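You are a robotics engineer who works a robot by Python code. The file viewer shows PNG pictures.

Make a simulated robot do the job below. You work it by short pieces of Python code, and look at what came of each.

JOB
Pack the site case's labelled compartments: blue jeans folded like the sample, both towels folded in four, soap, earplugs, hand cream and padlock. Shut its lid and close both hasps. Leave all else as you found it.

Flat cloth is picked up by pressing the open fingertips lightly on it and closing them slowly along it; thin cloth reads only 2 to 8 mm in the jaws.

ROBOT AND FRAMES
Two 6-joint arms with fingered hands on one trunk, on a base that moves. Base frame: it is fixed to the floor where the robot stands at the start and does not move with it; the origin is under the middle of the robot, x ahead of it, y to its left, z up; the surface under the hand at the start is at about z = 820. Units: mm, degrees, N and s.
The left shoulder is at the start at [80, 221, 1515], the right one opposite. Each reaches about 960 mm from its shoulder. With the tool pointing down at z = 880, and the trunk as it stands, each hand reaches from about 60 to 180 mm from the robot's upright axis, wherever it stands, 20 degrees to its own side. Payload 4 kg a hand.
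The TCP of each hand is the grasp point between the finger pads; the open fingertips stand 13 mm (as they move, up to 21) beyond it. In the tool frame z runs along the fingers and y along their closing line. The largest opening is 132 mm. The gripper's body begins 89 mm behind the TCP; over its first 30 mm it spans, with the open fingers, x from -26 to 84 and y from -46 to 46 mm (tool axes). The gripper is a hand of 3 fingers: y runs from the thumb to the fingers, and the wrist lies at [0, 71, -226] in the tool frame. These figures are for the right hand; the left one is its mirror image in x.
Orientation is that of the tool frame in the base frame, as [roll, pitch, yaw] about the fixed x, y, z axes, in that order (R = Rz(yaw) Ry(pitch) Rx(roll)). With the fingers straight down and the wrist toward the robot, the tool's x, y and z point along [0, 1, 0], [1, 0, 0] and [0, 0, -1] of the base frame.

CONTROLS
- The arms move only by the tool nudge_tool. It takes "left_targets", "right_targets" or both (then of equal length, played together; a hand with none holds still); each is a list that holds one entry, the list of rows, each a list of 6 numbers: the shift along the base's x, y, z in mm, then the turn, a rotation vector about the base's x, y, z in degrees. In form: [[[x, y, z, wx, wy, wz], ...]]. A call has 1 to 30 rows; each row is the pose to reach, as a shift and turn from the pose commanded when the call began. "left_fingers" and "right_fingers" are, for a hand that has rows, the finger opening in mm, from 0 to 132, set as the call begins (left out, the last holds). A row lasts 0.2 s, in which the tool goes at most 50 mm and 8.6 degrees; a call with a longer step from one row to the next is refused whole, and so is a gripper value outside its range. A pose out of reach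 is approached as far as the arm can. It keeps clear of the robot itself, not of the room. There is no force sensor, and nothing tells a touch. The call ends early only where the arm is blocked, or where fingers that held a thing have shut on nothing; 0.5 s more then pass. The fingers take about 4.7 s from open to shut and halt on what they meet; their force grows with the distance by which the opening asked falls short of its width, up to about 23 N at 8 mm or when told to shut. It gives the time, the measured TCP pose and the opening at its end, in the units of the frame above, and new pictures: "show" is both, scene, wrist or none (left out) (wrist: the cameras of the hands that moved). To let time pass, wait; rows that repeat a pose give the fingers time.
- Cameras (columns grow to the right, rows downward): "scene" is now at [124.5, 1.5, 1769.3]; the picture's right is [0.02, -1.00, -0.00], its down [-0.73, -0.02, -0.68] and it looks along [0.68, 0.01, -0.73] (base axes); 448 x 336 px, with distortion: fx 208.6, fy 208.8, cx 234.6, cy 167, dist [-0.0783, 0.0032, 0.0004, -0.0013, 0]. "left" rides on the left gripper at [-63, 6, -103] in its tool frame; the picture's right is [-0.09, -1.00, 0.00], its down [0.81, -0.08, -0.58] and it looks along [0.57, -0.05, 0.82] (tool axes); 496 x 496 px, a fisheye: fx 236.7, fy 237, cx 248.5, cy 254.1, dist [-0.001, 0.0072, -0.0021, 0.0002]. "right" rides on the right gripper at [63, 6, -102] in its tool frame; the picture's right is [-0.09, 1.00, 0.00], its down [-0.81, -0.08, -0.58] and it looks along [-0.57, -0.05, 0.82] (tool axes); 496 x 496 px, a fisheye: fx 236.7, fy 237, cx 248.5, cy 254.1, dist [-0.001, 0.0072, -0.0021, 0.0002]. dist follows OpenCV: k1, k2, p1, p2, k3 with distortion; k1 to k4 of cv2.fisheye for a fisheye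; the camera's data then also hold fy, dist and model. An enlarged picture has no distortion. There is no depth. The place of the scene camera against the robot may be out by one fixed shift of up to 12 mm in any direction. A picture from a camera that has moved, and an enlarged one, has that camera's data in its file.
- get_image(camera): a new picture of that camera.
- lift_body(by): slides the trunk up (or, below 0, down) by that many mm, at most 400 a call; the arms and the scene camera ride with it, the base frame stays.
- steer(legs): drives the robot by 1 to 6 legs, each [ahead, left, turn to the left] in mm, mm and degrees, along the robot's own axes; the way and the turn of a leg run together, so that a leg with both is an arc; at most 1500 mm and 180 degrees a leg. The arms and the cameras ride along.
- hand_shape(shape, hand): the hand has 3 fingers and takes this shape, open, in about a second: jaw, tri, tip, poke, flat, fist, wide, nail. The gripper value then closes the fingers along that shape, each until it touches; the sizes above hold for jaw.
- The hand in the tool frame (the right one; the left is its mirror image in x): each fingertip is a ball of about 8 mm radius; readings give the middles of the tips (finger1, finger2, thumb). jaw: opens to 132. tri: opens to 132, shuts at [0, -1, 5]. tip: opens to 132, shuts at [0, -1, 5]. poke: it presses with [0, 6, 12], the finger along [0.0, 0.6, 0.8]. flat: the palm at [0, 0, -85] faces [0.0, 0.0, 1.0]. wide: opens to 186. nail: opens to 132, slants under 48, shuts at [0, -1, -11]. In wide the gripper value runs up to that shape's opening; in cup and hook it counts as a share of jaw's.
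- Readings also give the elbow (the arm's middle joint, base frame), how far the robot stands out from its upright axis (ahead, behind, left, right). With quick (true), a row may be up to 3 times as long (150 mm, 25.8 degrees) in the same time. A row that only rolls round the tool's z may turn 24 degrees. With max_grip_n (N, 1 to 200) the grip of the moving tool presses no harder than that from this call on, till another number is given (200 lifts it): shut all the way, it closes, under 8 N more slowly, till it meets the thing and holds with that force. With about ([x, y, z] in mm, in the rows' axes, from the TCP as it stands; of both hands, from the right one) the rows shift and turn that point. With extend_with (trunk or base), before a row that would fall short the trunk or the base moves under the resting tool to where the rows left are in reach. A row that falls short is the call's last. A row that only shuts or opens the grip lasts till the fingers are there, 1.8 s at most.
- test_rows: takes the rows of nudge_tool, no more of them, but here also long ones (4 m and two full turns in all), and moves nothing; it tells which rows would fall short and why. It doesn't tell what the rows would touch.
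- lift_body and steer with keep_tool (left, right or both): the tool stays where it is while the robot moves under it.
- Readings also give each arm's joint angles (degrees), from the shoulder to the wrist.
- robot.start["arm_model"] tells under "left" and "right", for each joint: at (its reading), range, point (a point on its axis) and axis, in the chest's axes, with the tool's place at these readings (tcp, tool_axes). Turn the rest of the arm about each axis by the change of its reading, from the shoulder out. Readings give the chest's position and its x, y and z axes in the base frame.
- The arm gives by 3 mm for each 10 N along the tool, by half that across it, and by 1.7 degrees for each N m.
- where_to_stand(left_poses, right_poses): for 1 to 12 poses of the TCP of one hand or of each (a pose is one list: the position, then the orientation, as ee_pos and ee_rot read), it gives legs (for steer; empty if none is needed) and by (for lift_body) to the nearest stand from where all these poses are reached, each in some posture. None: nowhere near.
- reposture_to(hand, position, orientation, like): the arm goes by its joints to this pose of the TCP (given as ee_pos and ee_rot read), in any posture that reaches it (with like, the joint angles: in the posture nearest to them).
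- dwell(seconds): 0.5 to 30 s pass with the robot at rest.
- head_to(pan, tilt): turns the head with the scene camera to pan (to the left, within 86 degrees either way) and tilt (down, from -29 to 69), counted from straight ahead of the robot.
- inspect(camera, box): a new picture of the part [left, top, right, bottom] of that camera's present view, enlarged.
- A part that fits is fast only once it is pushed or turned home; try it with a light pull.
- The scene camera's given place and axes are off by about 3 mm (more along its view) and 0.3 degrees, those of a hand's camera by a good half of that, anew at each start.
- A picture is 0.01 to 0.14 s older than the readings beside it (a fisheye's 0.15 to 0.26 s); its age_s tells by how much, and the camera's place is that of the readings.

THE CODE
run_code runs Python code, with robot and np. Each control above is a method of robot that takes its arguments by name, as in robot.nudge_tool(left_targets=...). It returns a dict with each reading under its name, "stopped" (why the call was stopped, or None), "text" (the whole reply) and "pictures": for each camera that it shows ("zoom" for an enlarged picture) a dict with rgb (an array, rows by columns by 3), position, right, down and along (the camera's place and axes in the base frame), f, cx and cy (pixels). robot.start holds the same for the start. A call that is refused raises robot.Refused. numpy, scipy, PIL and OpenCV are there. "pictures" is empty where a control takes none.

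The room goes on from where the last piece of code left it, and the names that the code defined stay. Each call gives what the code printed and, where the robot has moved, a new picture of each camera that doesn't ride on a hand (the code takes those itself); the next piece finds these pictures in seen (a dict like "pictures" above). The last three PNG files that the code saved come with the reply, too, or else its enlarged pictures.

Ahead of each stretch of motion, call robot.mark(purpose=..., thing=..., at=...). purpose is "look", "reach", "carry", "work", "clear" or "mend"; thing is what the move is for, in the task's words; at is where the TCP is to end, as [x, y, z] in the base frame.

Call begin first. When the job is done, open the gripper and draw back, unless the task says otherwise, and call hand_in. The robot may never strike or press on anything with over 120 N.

Request:
begin()

```text
The code runs in /workdir/runs/start0.
time_s: 0.0
left_ee_pos: [637.0, 243.7, 941.9]
left_ee_rot: [-179.8, 0.0, 90.0]
left_finger_gap: 132.0
left_shape: jaw
left_fingertips: [[-11.3, 73.6, 4.7], [12.0, 73.3, 5.0], [-0.4, -75.6, 4.5]]
left_joint angles: [2.1, 47.4, 0.0, 28.7, -1.5, -116.0, -2.2]
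left_elbow: [381.0, 232.0, 1289.0]
right_ee_pos: [593.3, -321.7, 902.9]
right_ee_rot: [-179.9, 0.0, 90.0]
right_finger_gap: 132.0
right_shape: jaw
right_fingertips: [[11.9, 74.3, 4.9], [-11.7, 73.5, 5.3], [-1.0, -75.1, 4.1]]
right_joint angles: [9.8, 38.9, 0.0, 37.7, -7.0, -115.9, -10.6]
right_elbow: [341.0, -266.0, 1247.0]
trunk travel left (down, up): [-768.0, 72.0]
robot x, y, heading: [2.6, 1.2, 0.2]
stands out: [760.0, 290.0, 300.0, 370.0]
chest position: [5.7, -0.3, 1515.0]
chest axes: [[1.0, 0.0, -0.0037], [0.0, 1.0, 0.0002], [0.0037, -0.0002, 1.0]]
head pan, tilt: [1.2, 46.9]
at 0 s; pictures: scene
```

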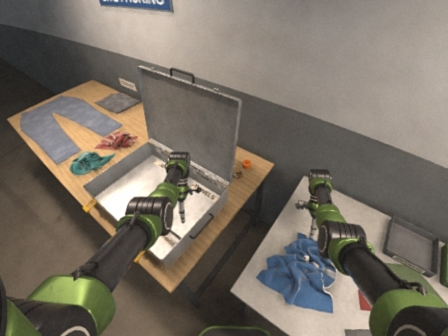

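```python
import numpy as np, cv2
from PIL import Image
print(robot.start.keys())
print(robot.start['text'])
print(robot.start['arm_model'])
def save(p,name):
    Image.fromarray(np.asarray(p['rgb']).astype(np.uint8)).save(name)
r=robot.inspect(camera='scene',box=[0,60,170,200]); save(r['pictures']['zoom'],'a.png'); print(r['text']); print({k:v for k,v in r['pictures']['zoom'].items() if k!='rgb'}, r['pictures']['zoom']['rgb'].shape)
r=robot.inspect(camera='scene',box=[70,60,290,290]); save(r['pictures']['zoom'],'b.png')
r=robot.inspect(camera='scene',box=[228,170,448,336]); save(r['pictures']['zoom'],'c.png')
```

```text
dict_keys(['stopped', 'text', 'time_s', 'left_ee_pos', 'left_ee_rot', 'left_finger_gap', 'left_shape', 'left_fingertips', 'left_joint angles', 'left_elbow', 'right_ee_pos', 'right_ee_rot', 'right_finger_gap', 'right_shape', 'right_fingertips', 'right_joint angles', 'right_elbow', 'trunk travel left (down, up)', 'robot x, y, heading', 'stands out', 'chest position', 'chest axes', 'head pan, tilt', 'pictures', 'arm_model'])
time_s: 0.0
left_ee_pos: [637.0, 243.7, 941.9]
left_ee_rot: [-179.8, 0.0, 90.0]
left_finger_gap: 132.0
left_shape: jaw
left_fingertips: [[-11.3, 73.6, 4.7], [12.0, 73.3, 5.0], [-0.4, -75.6, 4.5]]
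left_joint angles: [2.1, 47.4, 0.0, 28.7, -1.5, -116.0, -2.2]
left_elbow: [381.0, 232.0, 1289.0]
right_ee_pos: [593.3, -321.7, 902.9]
right_ee_rot: [-179.9, 0.0, 90.0]
right_finger_gap: 132.0
right_shape: jaw
right_fingertips: [[11.9, 74.3, 4.9], [-11.7, 73.5, 5.3], [-1.0, -75.1, 4.1]]
right_joint angles: [9.8, 38.9, 0.0, 37.7, -7.0, -115.9, -10.6]
right_elbow: [341.0, -266.0, 1247.0]
trunk travel left (down, up): [-768.0, 72.0]
robot x, y, heading: [2.6, 1.2, 0.2]
stands out: [760.0, 290.0, 300.0, 370.0]
chest position: [5.7, -0.3, 1515.0]
chest axes: [[1.0, 0.0, -0.0037], [0.0, 1.0, 0.0002], [0.0037, -0.0002, 1.0]]
head pan, tilt: [1.2, 46.9]
{'left': {'at': [2.11, 47.38, 0.0, 28.7, -1.51, -116.02, -2.24], 'range': [[-107.0, 107.0], [-66.0, 124.0], [0.0, 0.0], [2.0, 147.0], [-164.0, 164.0], [-115.0, 115.0], [-172.0, 172.0]], 'point': [[74.0, 221.2, 104.0], [74.3, 221.2, 0.4], [157.4, 224.2, -75.5], [376.6, 232.2, -224.5], [473.9, 235.8, -287.3], [699.7, 244.1, -342.4], [654.9, 244.1, -396.2]], 'axis': [[-0.0037, 0.0002, 1.0], [0.0368, -0.9993, 0.0003], [0.0, 0.0, 0.0], [0.0368, -0.9993, 0.0003], [-0.9709, -0.0357, 0.237], [0.0306, -0.9992, -0.0252], [0.6395, 0.0002, 0.7688]], 'slides': [False, False, False, False, False, False, False], 'tcp': [629.9, 244.1, -568.3], 'tool_axes': [[-0.0006, 1.0, 0.0002], [1.0, 0.0006, 0.0043], [0.0043, 0.0002, -1.0]]}, 'right': {'at': [9.84, 38.92, 0.0, 37.67, -7.01, -115.93, -10.61], 'range': [[-107.0, 107.0], [-66.0, 124.0], [0.0, 0.0], [2.0, 147.0], [-164.0, 164.0], [-115.0, 115.0], [-172.0, 172.0]], 'point': [[74.0, -220.5, 104.1], [74.3, -220.5, 0.5], [144.3, -232.6, -86.8], [336.5, -265.8, -266.5], [433.0, -282.5, -328.4], [656.1, -321.2, -381.5], [611.4, -321.2, -435.4]], 'axis': [[0.0037, -0.0002, -1.0], [-0.1708, -0.9853, -0.0004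], [0.0, 0.0, 0.0], [-0.1708, -0.9853, -0.0004], [0.9593, -0.1662, -0.2283], [-0.1421, -0.9827, 0.1184], [-0.639, -0.0003, -0.7692]], 'slides': [False, False, False, False, False, False, False], 'tcp': [586.5, -321.3, -607.5], 'tool_axes': [[0.0005, 1.0, -0.0008], [1.0, -0.0005, 0.005], [0.005, -0.0008, -1.0]]}}
2.05 times; it has an f, cx and cy of its own
{'position': array([1.2450e+02, 1.5000e+00, 1.7693e+03]), 'right': array([ 2.110e-02, -9.998e-01, -3.000e-04]), 'down': array([-0.7331, -0.0153, -0.68  ]), 'along': array([ 0.6798,  0.0146, -0.7332]), 'f': 426.7, 'cx': 571.1, 'cy': 256.5, 'age_s': 0.016} (333, 448, 3)
at 0 s; pictures: a.png, b.png, c.png
```

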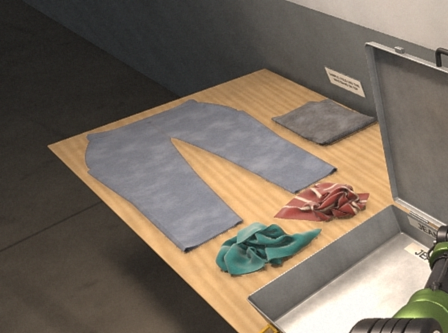

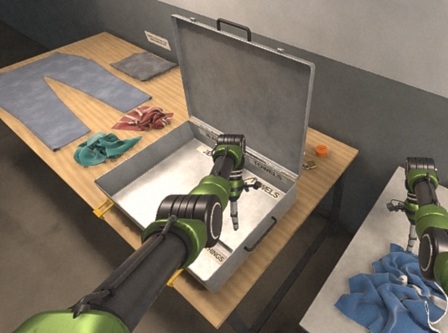

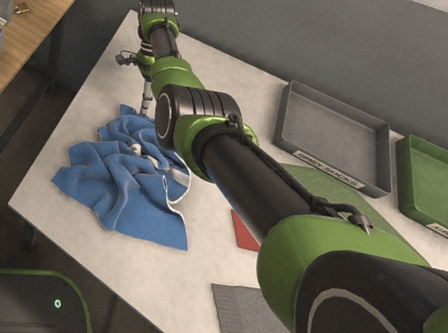

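```python
def big(p,name,s=2):
    im=Image.fromarray(np.asarray(p['rgb']).astype(np.uint8)); im=im.resize((im.width*s,im.height*s),Image.LANCZOS); im.save(name)
r=robot.get_image(camera='left'); big(r['pictures']['left'],'a.png'); print({k:v for k,v in r['pictures']['left'].items() if k!='rgb'})
r=robot.get_image(camera='right'); big(r['pictures']['right'],'b.png')
r=robot.get_image(camera='scene'); big(r['pictures']['scene'],'c.png',3); print({k:v for k,v in r['pictures']['scene'].items() if k!='rgb'})
```

```text
{'position': array([ 643.1,  179.8, 1044.4]), 'right': array([-0.9955, -0.0939,  0.0028]), 'down': array([-0.0752,  0.8139,  0.5761]), 'along': array([-0.0564,  0.5733, -0.8174]), 'f': 236.7, 'cx': 248.5, 'cy': 254.1, 'fy': 237.0, 'dist': array([-0.001 ,  0.0072, -0.0021,  0.0002]), 'model': 'fisheye', 'age_s': 0.215}
{'position': array([1.2450e+02, 1.5000e+00, 1.7693e+03]), 'right': array([ 2.110e-02, -9.998e-01, -3.000e-04]), 'down': array([-0.7331, -0.0153, -0.68  ]), 'along': array([ 0.6798,  0.0146, -0.7332]), 'f': 208.6, 'cx': 234.6, 'cy': 167.0, 'fy': 208.8, 'dist': array([-0.0783,  0.0032,  0.0004, -0.0013,  0.    ]), 'model': 'radial', 'age_s': 0.016}
at 0 s; pictures: a.png, b.png, c.png
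```

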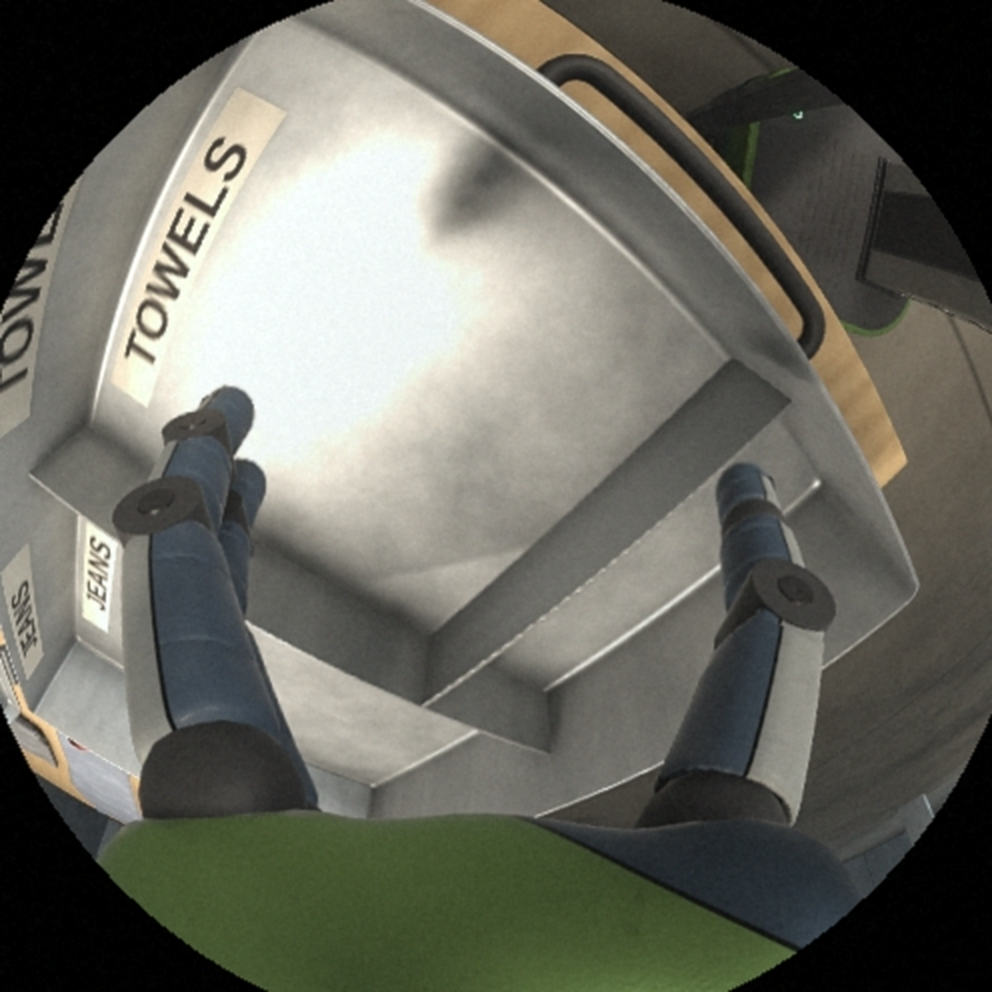

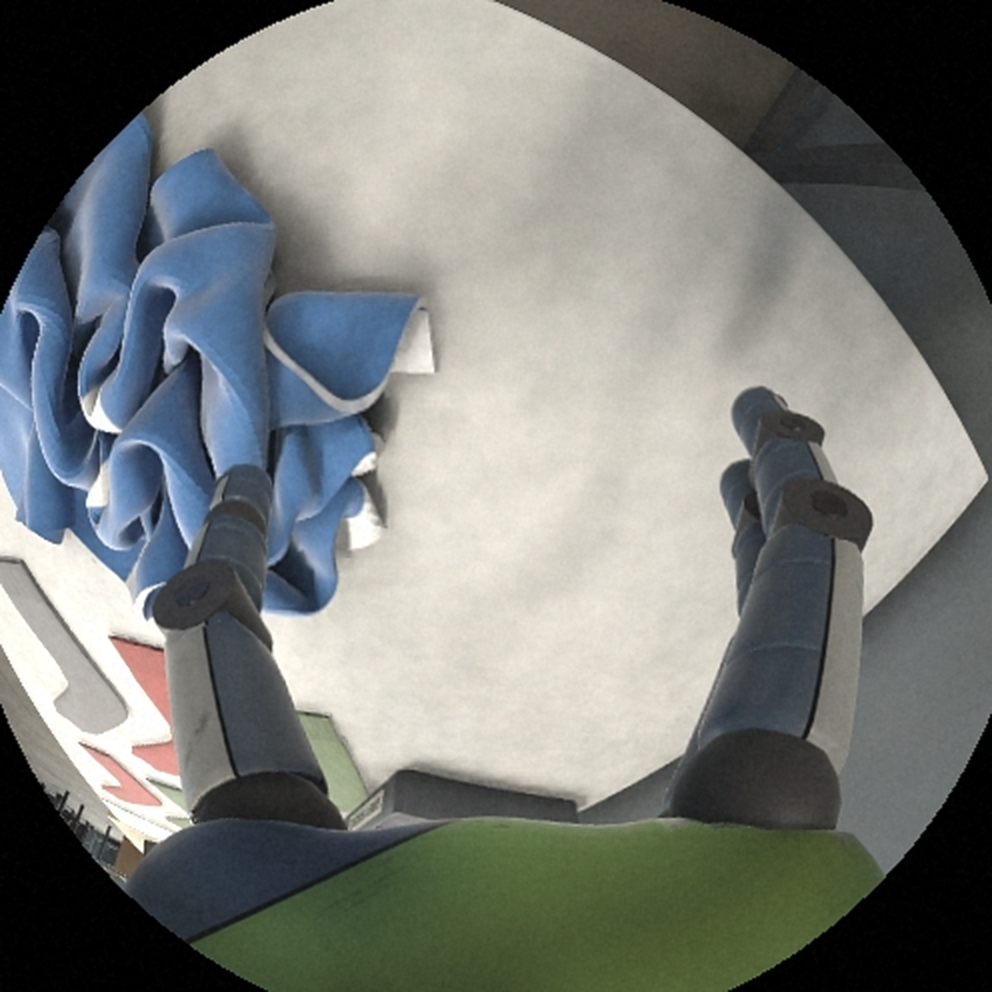

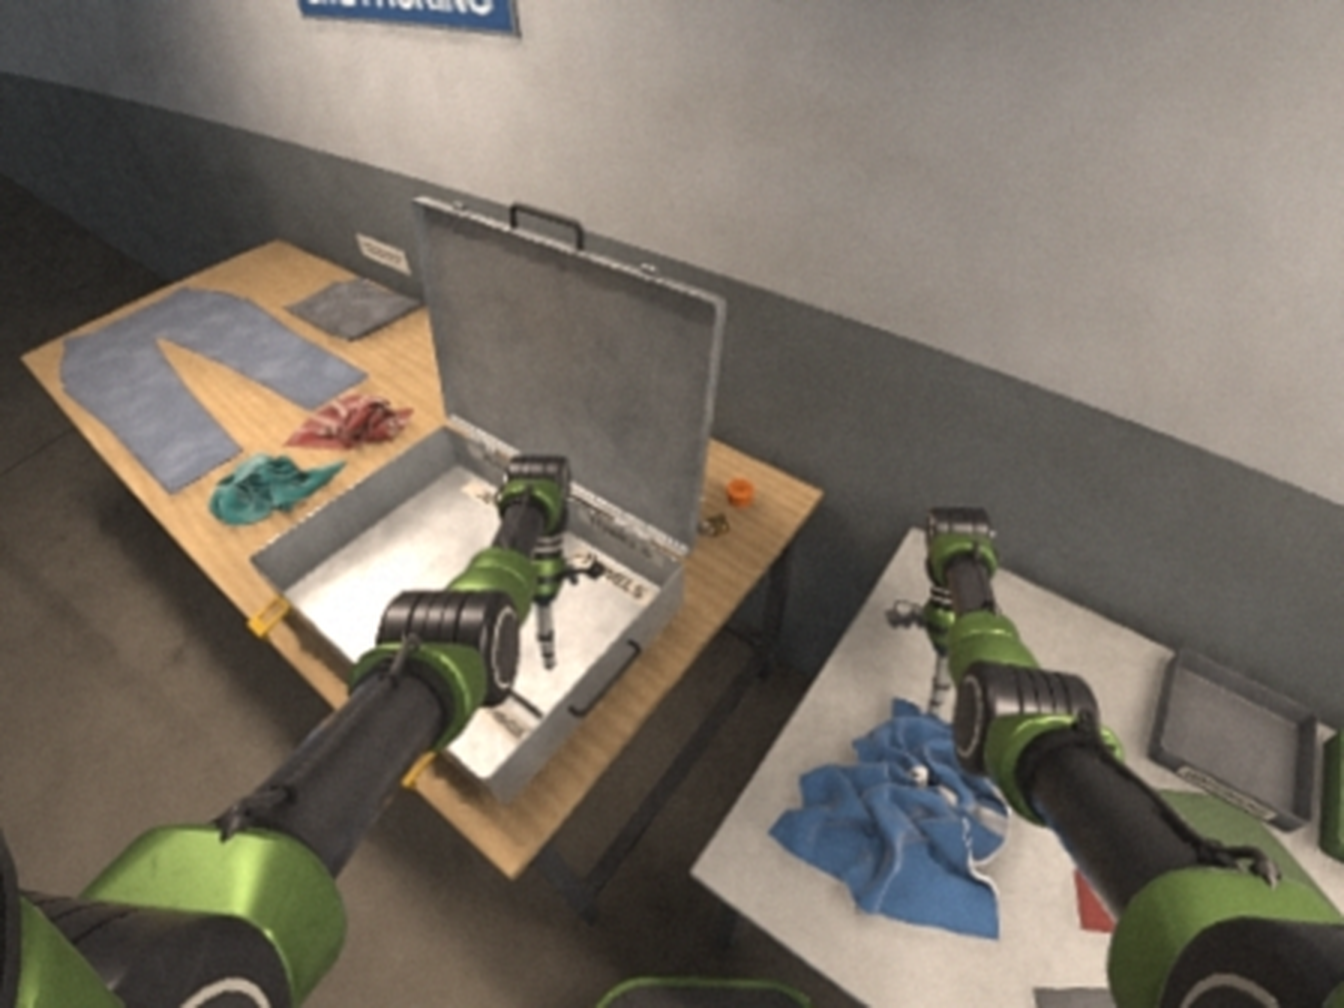

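```python
def ray(p,u,v):
    f=p['f']; fy=p.get('fy',f)
    x=(u-p['cx'])/f; y=(v-p['cy'])/fy
    if 'dist' in p and p.get('model')=='fisheye':
        pts=cv2.fisheye.undistortPoints(np.array([[[x,y]]],float),np.eye(3),np.asarray(p['dist'],float).reshape(4,1)) if False else None
        td=np.hypot(x,y); k=np.asarray(p['dist']); t=td
        for _ in range(20):
            t=td/(1+k[0]*t**2+k[1]*t**4+k[2]*t**6+k[3]*t**8)
        s=np.sin(t)/td if td>1e-9 else 1
        c=np.array([x*s,y*s,np.cos(t)])
    elif 'dist' in p:
        q=cv2.undistortPointsIter(np.array([[[x,y]]],float),np.eye(3),np.asarray(p['dist'],float),None,None,(3,50,1e-9))[0,0]
        c=np.array([q[0],q[1],1.0])
    else: c=np.array([x,y,1.0])
    d=c[0]*np.asarray(p['right'])+c[1]*np.asarray(p['down'])+c[2]*np.asarray(p['along'])
    return np.asarray(p['position'],float), d/np.linalg.norm(d)
def bp(p,u,v,z):
    o,d=ray(p,u,v); return o+d*(z-o[2])/d[2]
def proj(p,P):
    P=np.atleast_2d(np.asarray(P,float)); D=P-np.asarray(p['position'])
    X=D@np.asarray(p['right']);Y=D@np.asarray(p['down']);Z=D@np.asarray(p['along'])
    f=p['f']; fy=p.get('fy',f)
    if 'dist' in p and p.get('model')=='fisheye':
        k=p['dist']; r=np.hypot(X,Y); t=np.arctan2(r,Z); td=t*(1+k[0]*t**2+k[1]*t**4+k[2]*t**6+k[3]*t**8)
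        x=X/np.maximum(r,1e-9)*td; y=Y/np.maximum(r,1e-9)*td
    elif 'dist' in p:
        k1,k2,p1,p2,k3=p['dist']; x0=X/Z;y0=Y/Z; r2=x0**2+y0**2; rad=1+k1*r2+k2*r2**2+k3*r2**3
        x=x0*rad+2*p1*x0*y0+p2*(r2+2*x0**2); y=y0*rad+p1*(r2+2*y0**2)+2*p2*x0*y0
        bad=(Z<=0)|(r2>3.5); x=np.where(bad,-99,x); y=np.where(bad,-99,y)
    else:
        x=np.where(Z>0,X/Z,-99); y=np.where(Z>0,Y/Z,-99)
    return np.stack([x*f+p['cx'],y*fy+p['cy']],-1)
def tri(obs):
    A=np.zeros((3,3));b=np.zeros(3)
    rs=[ray(p,u,v) for p,u,v in obs]
    for o,d in rs:
        M=np.eye(3)-np.outer(d,d);A+=M;b+=M@o
    P=np.linalg.solve(A,b)
    return P,[round(float(np.linalg.norm(np.cross(P-o,d))),1) for o,d in rs]
np.set_printoptions(precision=1,suppress=True)
S0=robot.get_image(camera='scene')['pictures']['scene']
L0=robot.get_image(camera='left')['pictures']['left']
R0=robot.get_image(camera='right')['pictures']['right']
for n,(u,v) in dict(fl=(22,357),bl=(277,240),br=(823,492),fr=(514,878),wfl=(692,874),wbl=(915,526)).items():
    print(n,bp(S0,(u+.5)/3-.5,(v+.5)/3-.5,820))
Z0={}
for n,b in dict(a=[215,135,275,190],b=[105,65,165,120],c=[60,120,145,185]).items():
    r=robot.inspect(camera='scene',box=b); Z0[n]=r['pictures']['zoom']; big(Z0[n],n+'.png'); print(r['text'])
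```

```text
fl [1570.8 2131.2  820. ]
bl [2294.2 1630.   820. ]
br [1038.6 -228.1  820. ]
fr [302.5 264.7 820. ]
wfl [315.8  22.8 820. ]
wbl [ 947.6 -405.1  820. ]
6.02 times; it has an f, cx and cy of its own
5.56 times; it has an f, cx and cy of its own
4.71 times; it has an f, cx and cy of its own
at 0 s; pictures: a.png, b.png, c.png
```

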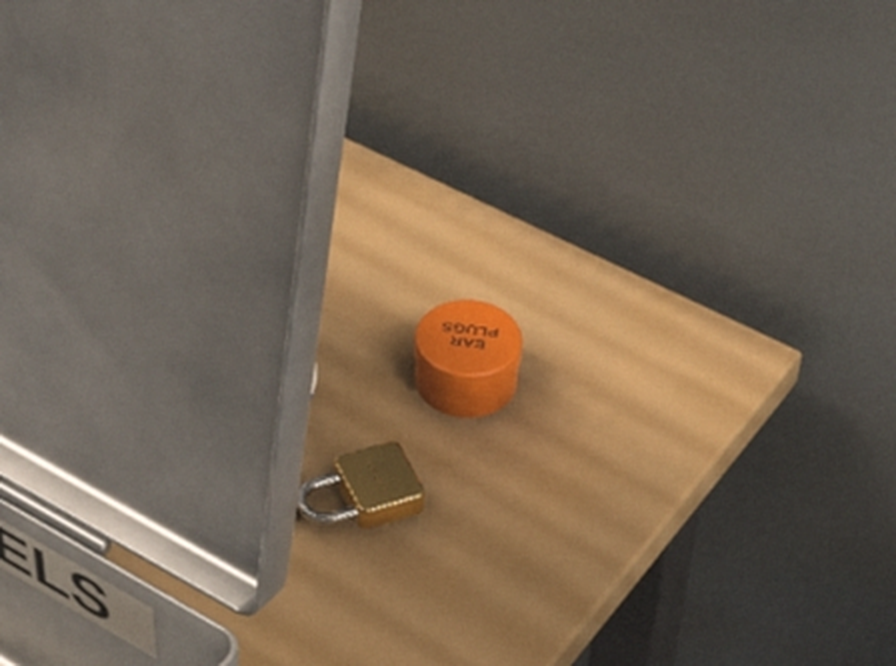

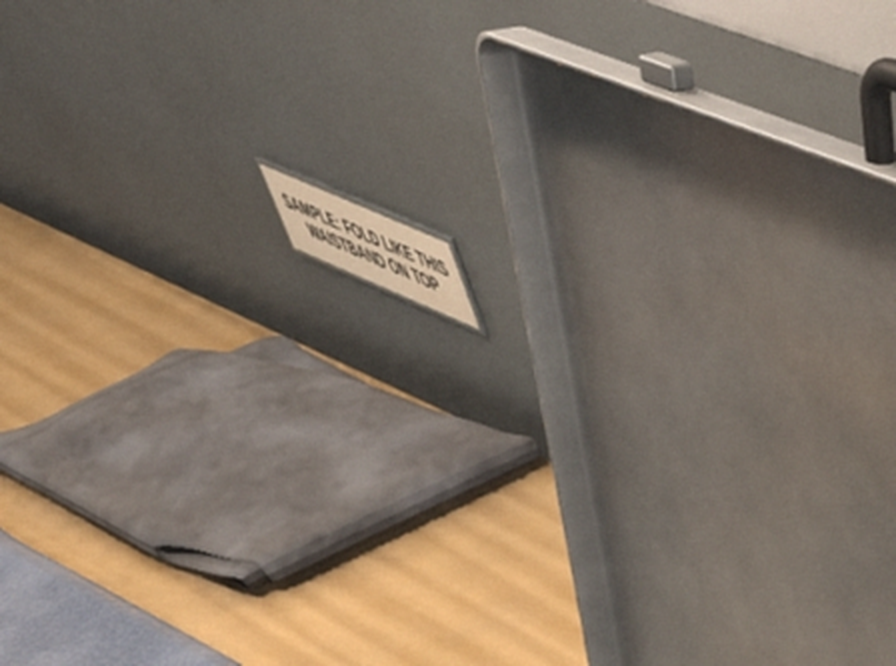

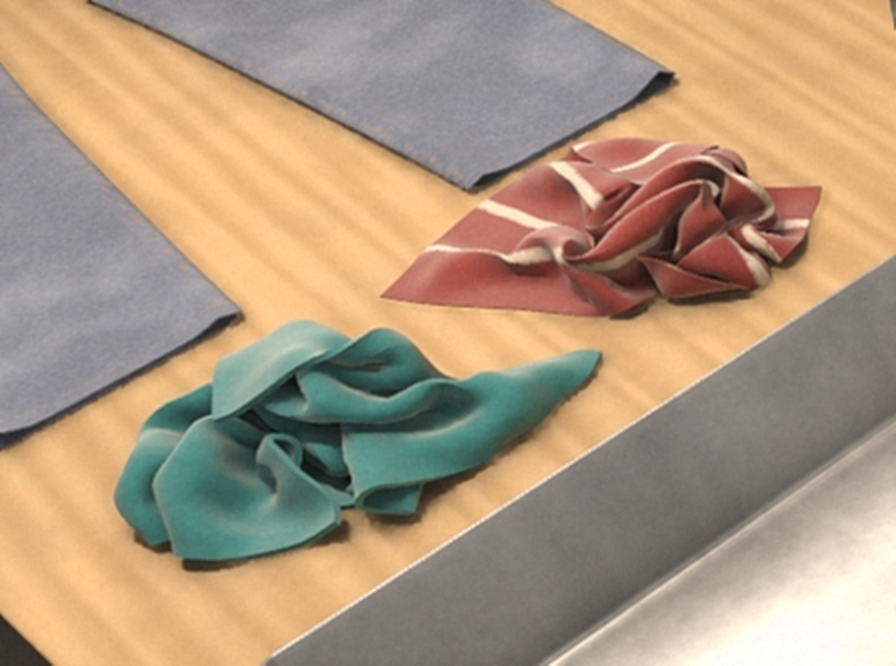

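```python
def zoom(cam,box,name=None,s=2):
    r=robot.inspect(camera=cam,box=[int(b) for b in box]); p=r['pictures']['zoom']
    if name: big(p,name,s)
    return p
Za=zoom('scene',[125,215,215,300],'a.png')
Zb=zoom('left',[330,130,480,330],'b.png')
Zc=zoom('scene',[70,130,170,220],'c.png')
print(Za['rgb'].shape,Zb['rgb'].shape,Zc['rgb'].shape)
```

```text
(333, 448, 3) (496, 496, 3) (333, 448, 3)
at 0 s; pictures: a.png, b.png, c.png
```

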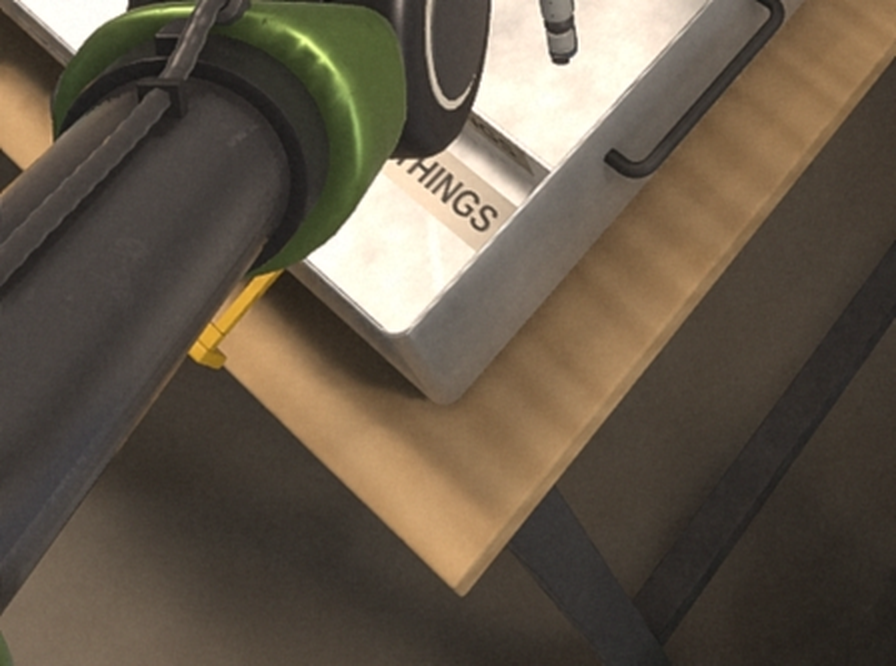

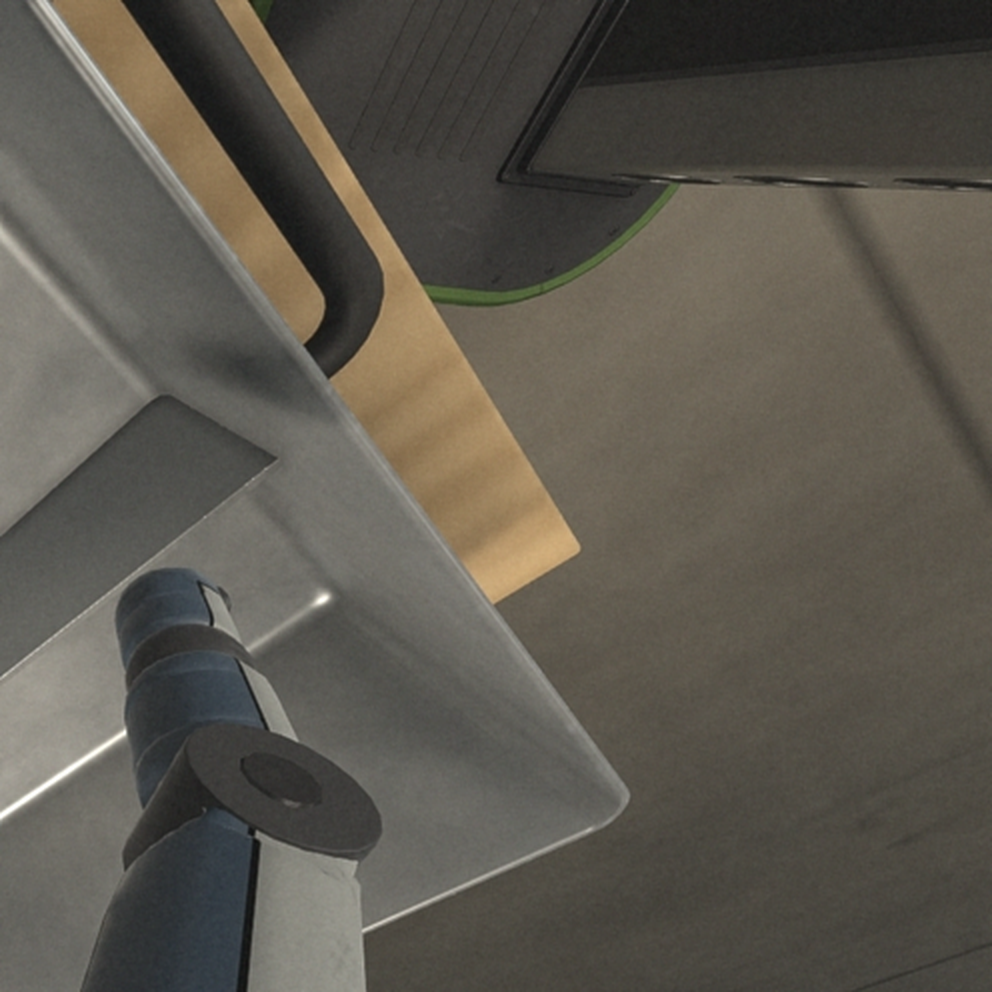

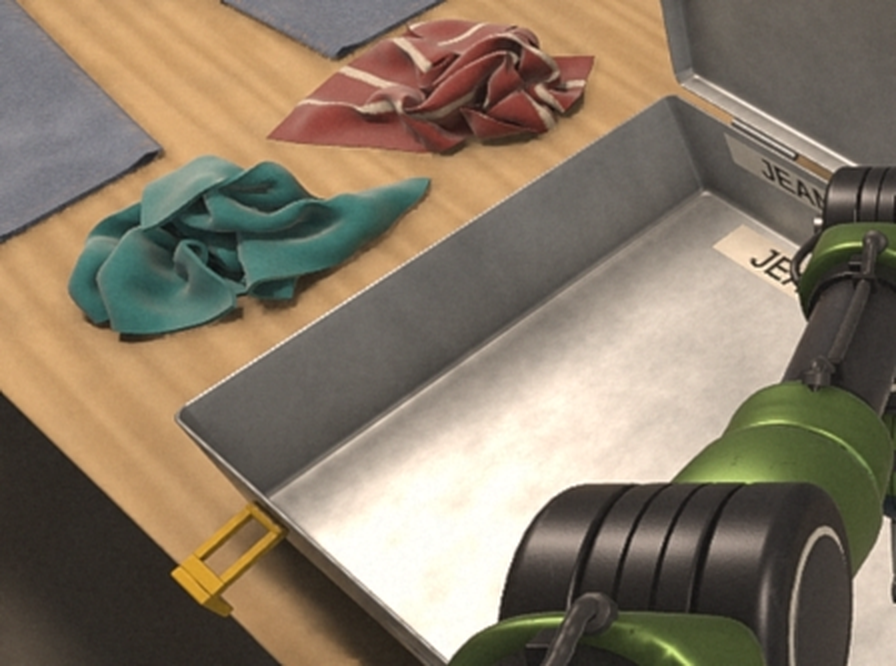

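```python
def h(u,v,s=2): return ((u+.5)/s-.5,(v+.5)/s-.5)
print('table corner',tri([(Za,*h(461,590)),(Zb,*h(580,548))]))
print('case corner',tri([(Za,*h(397,335)),(Zb,*h(629,800))]))
print('divider top end',tri([(Za,*h(549,175)),(Zb,*h(277,458))]))
```

```text
table corner (array([306.4, 274.8, 796.4]), [2.9, 2.9])
case corner (array([401.2, 299.6, 919.4]), [1.0, 1.0])
divider top end (array([509.7, 238.3, 877.7]), [8.6, 8.6])
at 0 s; pictures: none, as the robot has not moved
```

```python
from scipy.spatial.transform import Rotation as Rot
from PIL import ImageDraw
TH=np.radians(-34.2)
def setroom(deg):
    global TH,RM
    TH=np.radians(deg); RM=np.array([[np.cos(TH),-np.sin(TH),0],[np.sin(TH),np.cos(TH),0],[0,0,1]])
setroom(-34.2)
def B(p): return np.asarray(p,float)@RM.T   # room -> base
def Rm(p): return np.asarray(p,float)@RM    # base -> room
ZT=798
def grid_pts(xr,yr,res,z):
    # image: up = +X(room), left = +Y(room)
    xs=np.arange(xr[1],xr[0],-res); ys=np.arange(yr[1],yr[0],-res)
    X,Y=np.meshgrid(xs,ys,indexing='ij')
    return B(np.stack([X.ravel(),Y.ravel(),np.full(X.size,z)],-1)),X.shape
def ortho(pics,xr,yr,res=1.0,z=None):
    z=ZT if z is None else z
    P,sh=grid_pts(xr,yr,res,z)
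    out=np.zeros(sh+(3,),np.float32); W=np.zeros(sh,np.float32)
    for p in pics:
        uv=proj(p,P).astype(np.float32); H_,W_=p['rgb'].shape[:2]
        u=uv[:,0].reshape(sh);v=uv[:,1].reshape(sh)
        w=np.clip(np.minimum(np.minimum(u-1,W_-2-u),np.minimum(v-1,H_-2-v)),0,30)**2
        im=cv2.remap(np.asarray(p['rgb']).astype(np.uint8),u,v,cv2.INTER_CUBIC)
        out+=im*w[...,None];W+=w
    return (out/np.maximum(W,1e-6)[...,None]).clip(0,255).astype(np.uint8)
def drawgrid(im,xr,yr,res,step=100,name=None,marks=(),lines=()):
    I=Image.fromarray(im).convert('RGB'); d=ImageDraw.Draw(I,'RGBA')
    px=lambda x,y:((yr[1]-y)/res,(xr[1]-x)/res)
    for x in range(int(np.ceil(xr[0]/step))*step,int(xr[1])+1,step):
        d.line([px(x,yr[0]),px(x,yr[1])],fill=(255,255,255,60)); d.text((2,px(x,0)[1]-10),str(x),fill=(255,255,0,255))
    for y in range(int(np.ceil(yr[0]/step))*step,int(yr[1])+1,step):
        d.line([px(xr[0],y),px(xr[1],y)],fill=(255,255,255,60)); d.text((px(0,y)[0]+2,2),str(y),fill=(255,255,0,255))
    for m in marks:
        a,b=px(m[0],m[1]); d.ellipse([a-3,b-3,a+3,b+3],outline=(255,0,255,255),width=2)
    for l in lines: d.line([px(q[0],q[1]) for q in l],fill=(0,255,0,255))
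    if name: I.save(name)
    return I
def tiles(xr,yr,z=None,nx=2,ny=2,cam='scene'):
    z=ZT if z is None else z
    S=robot.get_image(camera=cam)['pictures'][cam]; pics=[]
    H_,W_=S['rgb'].shape[:2]
    xs=np.linspace(xr[0],xr[1],nx+1); ys=np.linspace(yr[0],yr[1],ny+1)
    for i in range(nx):
        for j in range(ny):
            c=B([[x,y,z] for x in np.linspace(xs[i],xs[i+1],3) for y in np.linspace(ys[j],ys[j+1],3)])
            uv=proj(S,c); lo=np.maximum(uv.min(0)-4,0); hi=np.minimum(uv.max(0)+4,[W_,H_])
            if (hi-lo).min()<8: continue
            try: pics.append(zoom(cam,[lo[0],lo[1],hi[0],hi[1]]))
            except robot.Refused as e: print(e)
    return pics
def topmap(xr,yr,res=1.0,z=None,nx=2,ny=2,name='a.png',step=100,cam='scene',**kw):
    pics=tiles(xr,yr,z,nx,ny,cam); im=ortho(pics,xr,yr,res,z); drawgrid(im,xr,yr,res,step,name,**kw); return pics,im
P0,im=topmap([0,1100],[100,2800],2.0,nx=2,ny=5)
zoom('scene',[60,90,145,135],'b.png');
```

```text
at 0 s; pictures: a.png, b.png
```

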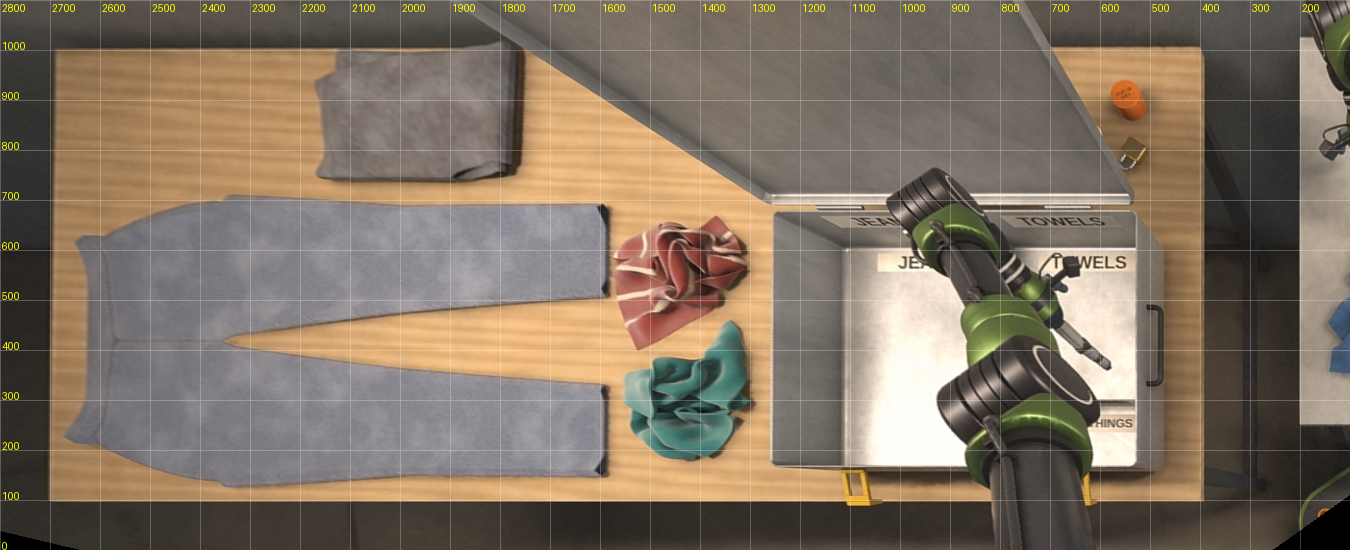

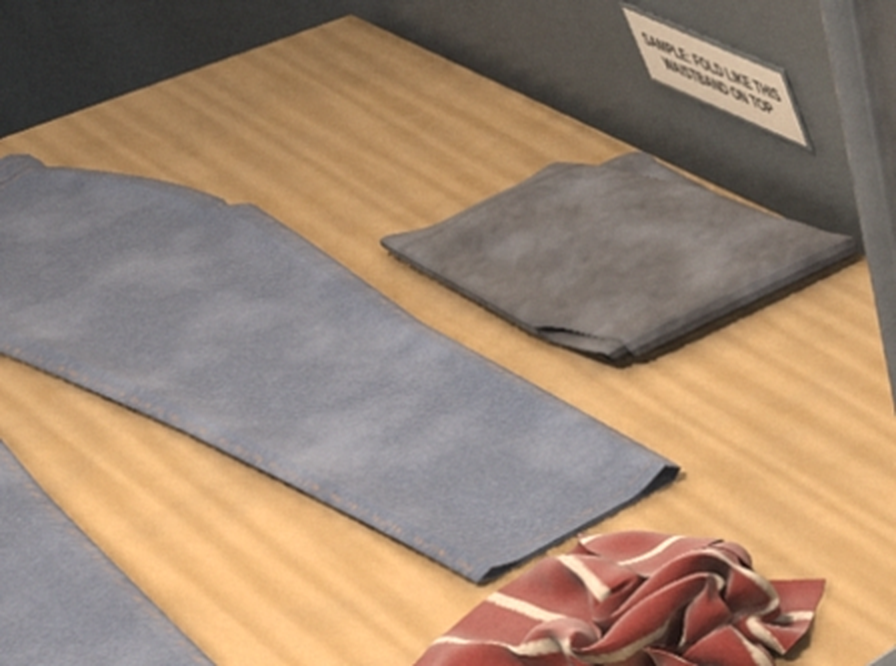

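```python
AM=robot.start['arm_model']
JI=[0,1,3,4,5,6]
def _rv(a,t):
    a=a/np.linalg.norm(a);K=np.array([[0,-a[2],a[1]],[a[2],0,-a[0]],[-a[1],a[0],0]]);return np.eye(3)+np.sin(t)*K+(1-np.cos(t))*K@K
AMn={s:{k:np.array(v,float) for k,v in AM[s].items()} for s in AM}
def fk(side,q,full=False):
    m=AMn[side]; R=np.eye(3); t=np.zeros(3); pts=[];axs=[]
    for i in JI:
        a=m['axis'][i];p=m['point'][i]
        pts.append(R@p+t);axs.append(R@a)
        Ri=_rv(a,np.radians(q[i]-m['at'][i])); t=t+R@(p-Ri@p); R=R@Ri
    P=R@m['tcp']+t; O=R@m['tool_axes'].T
    return (P,O,pts,axs) if full else (P,O)
def ik(side,P,O,q0,it=60,lim=True):
    q=np.array(q0,float); rg=AMn[side]['range']
    for _ in range(it):
        p,o,pts,axs=fk(side,q,True)
        e=np.r_[P-p,200*Rot.from_matrix(O@o.T).as_rotvec()]
        if np.linalg.norm(e)<0.05: break
        J=np.array([np.r_[np.cross(a,p-c),200*a] for a,c in zip(axs,pts)]).T
        dq=J.T@np.linalg.solve(J@J.T+25*np.eye(6),e); n=np.abs(dq).max()
        if n>0.3: dq*=0.3/n
        q[JI]+=np.degrees(dq)
        if lim: q=np.clip(q,rg[:,0],rg[:,1])
    return q,float(np.linalg.norm(e))
def margin(side,q):
    rg=AMn[side]['range']; return float(min(min(q[i]-rg[i,0],rg[i,1]-q[i]) for i in JI))
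def Rz(d): return _rv(np.array([0,0,1.]),np.radians(d))
def Ry(d): return _rv(np.array([0,1.,0]),np.radians(d))
def Rx(d): return _rv(np.array([1.,0,0]),np.radians(d))
DOWN=np.array([[0,1,0],[1,0,0],[0,0,-1.]]).T
def ori(yaw,tilt=0,tdir=0):
    # room frame; yaw = direction of tool y (thumb->fingers); tips lean by tilt toward direction tdir
    return Rz(tdir)@Ry(-tilt)@Rz(-tdir)@Rz(yaw)@DOWN
def tochest(stand,P,O):
    # stand=(X,Y,heading,chest z) in room frame
    C=Rz(stand[2]); return C.T@(np.asarray(P,float)-np.array([stand[0],stand[1],stand[3]]))-np.array([3,0,0]),C.T@O
def iks(side,stand,P,O):
    Pc,Oc=tochest(stand,P,O); out=[]
    for j5,j6,j7 in [(0,-60,0),(0,-60,120),(0,-60,-120),(120,60,0),(-120,60,0),(60,-60,150),(-60,-60,-150),(-60,-60,150),(60,-60,-150)]:
        q,e=ik(side,Pc,Oc,[0,30,0,60,j5,j6,j7])
        if e<0.5 and not any(np.abs(q-o).max()<2 for o in out): out.append(q)
    return out
for yaw in [0,45,90,135,150,180,-150,-135,-90,-45]:
    print(yaw,'L',[q[JI].round() for q in iks('left',(-50,2110,0,1300),[610,2610,812],ori(yaw))],'R',[q[JI].round() for q in iks('right',(-50,2110,0,1300),[670,1610,812],ori(yaw))])
zoom('left',[330,10,496,200],'a.png');
zoom('scene',[170,290,310,336],'b.png');
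```

```text
0 L [] R []
45 L [] R []
90 L [] R []
135 L [array([ 32.,  43.,  52.,  39., -85., 103.]), array([  32.,   42.,   52., -141.,   85.,  -77.])] R [array([  21.,   45.,   47.,  -18.,  -56., -151.]), array([ 21.,  45.,  47., 162.,  56.,  29.])]
150 L [array([ 31.,  39.,  58.,  35., -78., 117.]), array([  31.,   39.,   58., -145.,   78.,  -63.])] R [array([  23.,   44.,   49.,   -6.,  -54., -171.])]
180 L [array([ 29.,  34.,  67.,  20., -66., 149.]), array([  29.,   34.,   67., -160.,   66.,  -31.])] R [array([ 26.,  45.,  47.,  20., -57., 148.]), array([  26.,   45.,   47., -160.,   57.,  -32.])]
-150 L [] R [array([ 28.,  53.,  31.,  37., -66., 112.]), array([  28.,   53.,   31., -143.,   66.,  -68.])]
-135 L [array([  23.,   33.,   68.,  -15.,  -64., -156.])] R []
-90 L [array([  20.,   41.,   55.,  -38.,  -82., -109.]), array([ 20.,  41.,  55., 142.,  82.,  71.])] R []
-45 L [] R []
at 0 s; pictures: a.png, b.png
```

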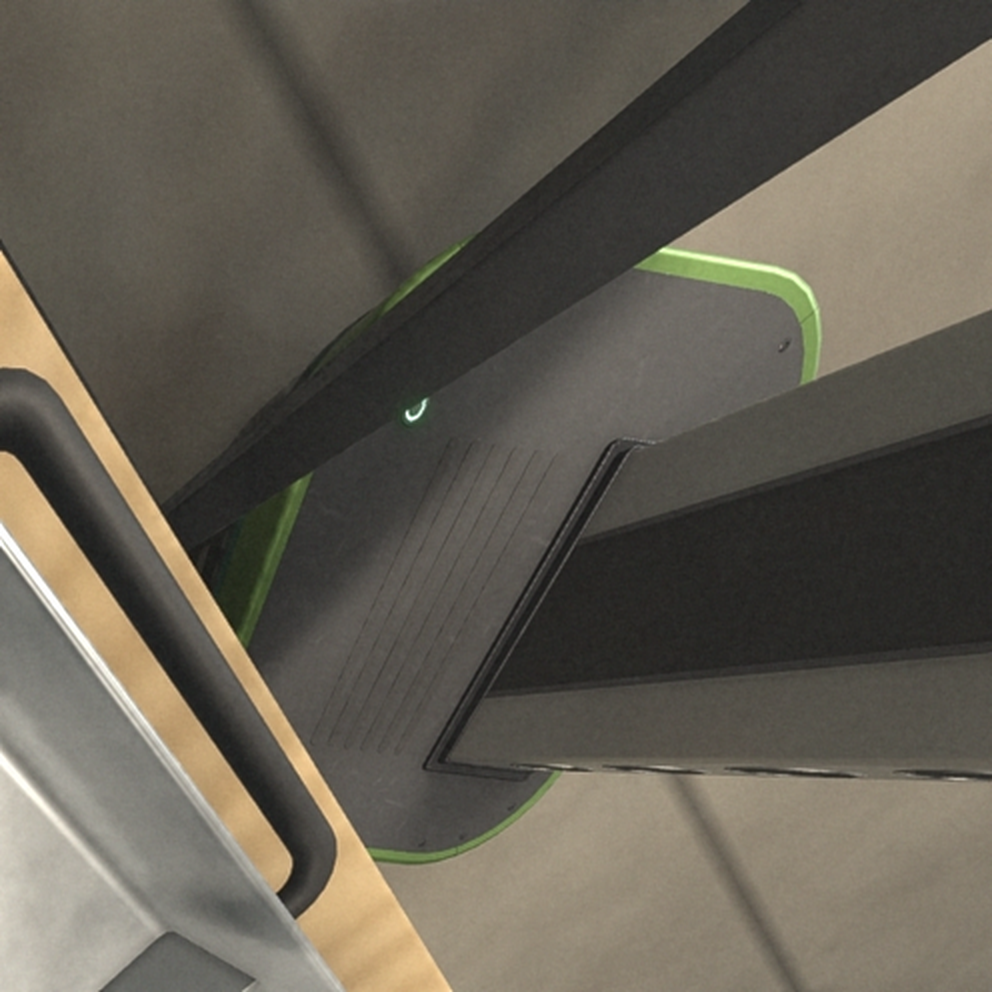

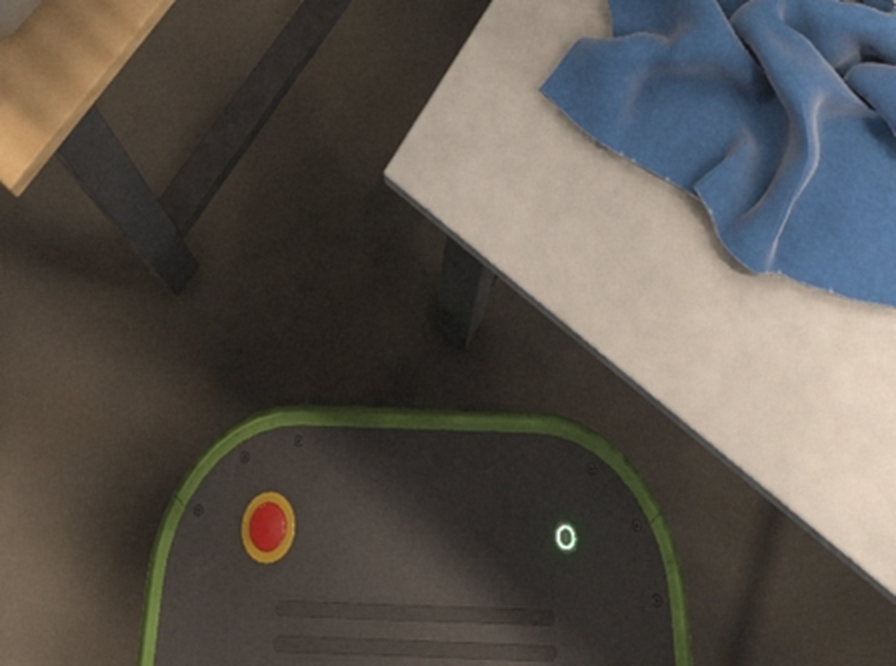

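```python
Za=zoom('left',[330,10,496,200]); Zb=zoom('scene',[170,290,310,336])
P,e=tri([(Za,*h(416,408)),(Zb,*h(565,538))]); print('led',P,e)
zb=P[2]
for n,uv in dict(front=(430,408),left=(140,660),right=(692,660)).items(): print(n,bp(Zb,*h(*uv),zb))
for n,uv in dict(col1=(425,768),col2=(615,438),rear=(815,310)).items(): print(n,bp(Za,*h(*uv),zb))
print('leg foot',Rm(bp(Zb,*h(178,292),0)),Rm(bp(Zb,*h(198,262),0)),'white leg',Rm(bp(Zb,*h(467,347),0)))
```

```text
led [ 148.5 -137.3  244.3] [0.4, 0.4]
front [238.6 -14.1 244.3]
left [ 62.3 235.  244.3]
right [  72.4 -242.7  244.3]
col1 [-61.5 131.3 244.3]
col2 [ -58.9 -138.2  244.3]
rear [-171.6 -222.6  244.3]
leg foot [138.4 431.8   0. ] [173.9 432.5   0. ] white leg [291.2 127.4   0. ]
at 0 s; pictures: 031_zoom.png, 032_zoom.png
```

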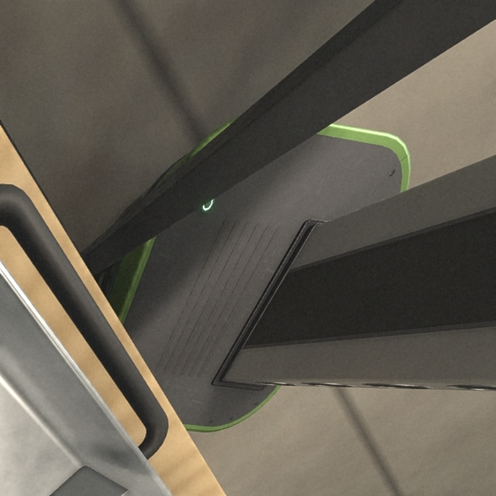

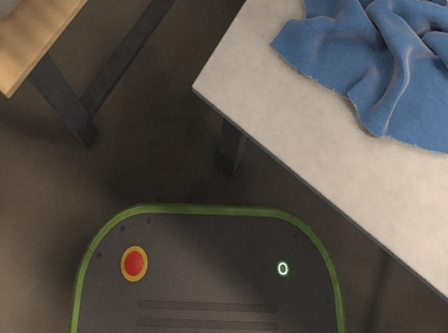

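```python
from scipy.spatial.transform import Slerp
from scipy.interpolate import PchipInterpolator
ST=dict(robot.start); CMD={}; GAP={'left':132,'right':132}
def meas(s):
    return Rm(ST[s+'_ee_pos']), RM.T@Rot.from_euler('xyz',ST[s+'_ee_rot'],degrees=True).as_matrix()
def sync(sides=('left','right')):
    for s in sides: CMD[s]=meas(s)
sync()
def upd(r):
    for k,v in r.items():
        if k not in('pictures','text'): ST[k]=v
def stand():
    x,y,hd=ST['robot x, y, heading']; p=Rm([x,y,0]); return (p[0],p[1],hd-np.degrees(TH),ST['chest position'][2])
def desc(O):
    y=O[:,1]; z=O[:,2]
    return 'yaw %.0f tilt %.0f dir %.0f'%(np.degrees(np.arctan2(y[1],y[0])),np.degrees(np.arccos(np.clip(-z[2],-1,1))),np.degrees(np.arctan2(z[1],z[0])))
def status(sides=('left','right')):
    print('t',ST['time_s'],'stand',np.array(stand()),'stopped',ST.get('stopped'))
    for s in sides:
        P,O=meas(s); print(' ',s,P,desc(O),'gap',ST[s+'_finger_gap'],'off',P-CMD[s][0],'q',np.array(ST[s+'_joint angles'])[JI].round())
def curve(P0,O0,wps,n=400):
    # wps: list of (P,O or None); smooth curve through them
    Ps=[np.asarray(P0,float)];Os=[O0]
    for w in wps:
        Ps.append(np.asarray(w[0],float) if w[0] is not None else Ps[-1]); Os.append(w[1] if len(w)>1 and w[1] is not None else Os[-1])
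    return np.array(Ps),Rot.from_matrix(np.array(Os))
def plan(paths,v=45,w=8.0,smooth=True,ease=True,start=None):
    # paths: {side:[(P,O),...]} equal numbers of waypoints, played together. v mm per row (number or per segment)
    C={s:curve(*((start or CMD)[s]),wps) for s,wps in paths.items()}
    m=len(next(iter(paths.values()))); vs=np.broadcast_to(np.asarray(v,float),(m,))
    T=np.zeros(m)
    for s,(Ps,Os) in C.items():
        d=np.linalg.norm(np.diff(Ps,axis=0),axis=1); a=np.degrees((Os[1:]*Os[:-1].inv()).magnitude())
        T=np.maximum(T,np.maximum(d/vs,a/w))
    T=np.maximum(T,0.3); ts=np.r_[0,np.cumsum(T)]
    N=int(np.ceil(ts[-1]-1e-6))
    while True:
        tt=np.linspace(0,ts[-1],N+1); out={}; ok=True
        for s,(Ps,Os) in C.items():
            P=PchipInterpolator(ts,Ps)(tt) if smooth and m>1 else np.stack([np.interp(tt,ts,Ps[:,k]) for k in range(3)],-1)
            O=Slerp(ts,Os)(np.clip(tt,0,ts[-1]))
            if np.linalg.norm(np.diff(P,axis=0),axis=1).max()>49 or np.degrees((O[1:]*O[:-1].inv()).magnitude()).max()>8.45: ok=False
            out[s]=[(P[i],O[i].as_matrix()) for i in range(1,N+1)]
        if ok: return out
        N+=1
def check(rows,st=None,q0=None,verbose=True):
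    st=st or stand(); res={}
    for s,rr in rows.items():
        q=np.array((q0 or {}).get(s,ST[s+'_joint angles']),float); worst=(999,0); emax=(0,0); elz=9999; dq=0
        for i,(P,O) in enumerate(rr):
            qn,e=ik(s,*tochest(st,P,O),q); dq=max(dq,np.abs(qn-q).max()); q=qn; mg=margin(s,q)
            if mg<worst[0]: worst=(mg,i,q[JI].round())
            if e>emax[0]: emax=(e,i)
            elz=min(elz,fk(s,q,True)[2][2][2]+st[3])
        res[s]=dict(q=q,margin=worst[0],err=emax[0],elz=elz,dq=dq)
        if verbose: print(' ',s,len(rr),'rows; margin %.0f at %d'%worst[:2],worst[2],'err %.1f at %d'%emax,'elbow z %.0f'%elz,'dq %.0f'%dq,'end',q[JI].round())
    return res
def torows(s,rr):
    P0,O0=CMD[s]
    return [[float(x) for x in np.r_[B(P-P0),B(np.degrees(Rot.from_matrix(O@O0.T).as_rotvec()))]] for P,O in rr]
def run(rows,fingers=None,show=None,quiet=False,**kw):
    n=len(next(iter(rows.values()))); k=int(np.ceil(n/30)); idx=np.linspace(0,n,k+1).round().astype(int); r=None
    for c in range(k):
        a={}
        for s,rr in rows.items():
            a[s+'_targets']=[torows(s,rr[idx[c]:idx[c+1]])]
            if c==0 and fingers and s in fingers: a[s+'_fingers']=float(fingers[s]); GAP[s]=fingers[s]
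        if show and c==k-1: a['show']=show
        r=robot.nudge_tool(**a,**kw); upd(r)
        for s,rr in rows.items(): CMD[s]=rr[idx[c+1]-1]
        if r['stopped'] or 'short' in r['text']:
            print('!!',r['stopped'],'|',[l for l in r['text'].split('\n') if not l.split(':')[0] in ST]); sync(rows.keys()); break
    if not quiet: status(rows.keys())
    return r
def mark(purpose,thing,at): robot.mark(purpose=purpose,thing=thing,at=[float(x) for x in B(at)])
status()
# first fold: which stand serves both ends
for X in [-120,-80,-50,-20]:
  for cz in [1300,1380,1450]:
    st=(X,2110,0,cz); txt=''
    for s,y,xs,yaw,j in [('left',2610,(615,420,220),180,1),('right',1610,(680,420,160),180,1)]:
        q=[25,35,0,60,20,-60,148]
        for x,z,tl in zip(xs,(812,1000,830),(0,0,0)):
            q,e=ik(s,*tochest(st,[x,y,z],ori(yaw,tl)),q); txt+=' %s e%.0f m%.0f'%(s[0],e,margin(s,q))
    print(st,txt)
```

```text
t 0.0 stand [   1.5    2.5   34.4 1515. ] stopped None
  left [389.9 559.6 941.9] yaw 34 tilt 0 dir -146 gap 132.0 off [0. 0. 0.] q [   2.   47.   29.   -2. -116.   -2.]
  right [671.5  67.4 902.9] yaw 34 tilt 0 dir -146 gap 132.0 off [0. 0. 0.] q [  10.   39.   38.   -7. -116.  -11.]
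(-120, 2110, 0, 1300)  l e0 m24 l e0 m12 l e0 m22 r e35 m22 r e0 m12 r e0 m17
(-120, 2110, 0, 1380)  l e15 m24 l e0 m20 l e0 m34 r e68 m21 r e0 m20 r e0 m29
(-120, 2110, 0, 1450)  l e53 m24 l e0 m24 l e0 m43 r e102 m19 r e0 m24 r e0 m38
(-80, 2110, 0, 1300)  l e0 m23 l e0 m9 l e0 m19 r e1 m12 r e0 m9 r e0 m14
(-80, 2110, 0, 1380)  l e0 m30 l e0 m20 l e0 m31 r e35 m24 r e0 m20 r e0 m25
(-80, 2110, 0, 1450)  l e22 m24 l e0 m25 l e0 m40 r e72 m23 r e0 m25 r e0 m34
(-50, 2110, 0, 1300)  l e0 m23 l e0 m6 l e0 m17 r e0 m24 r e0 m6 r e0 m11
(-50, 2110, 0, 1380)  l e0 m29 l e0 m17 l e0 m28 r e11 m24 r e0 m17 r e0 m22
(-50, 2110, 0, 1450)  l e0 m21 l e0 m27 l e0 m37 r e49 m24 r e0 m27 r e0 m29
(-20, 2110, 0, 1300)  l e0 m23 l e0 m4 l e0 m14 r e0 m23 r e0 m4 r e0 m7
(-20, 2110, 0, 1380)  l e0 m29 l e0 m15 l e0 m25 r e0 m31 r e0 m15 r e0 m18
(-20, 2110, 0, 1450)  l e0 m37 l e0 m26 l e0 m34 r e26 m24 r e0 m26 r e0 m23
at 0 s; pictures: none, as the robot has not moved
```

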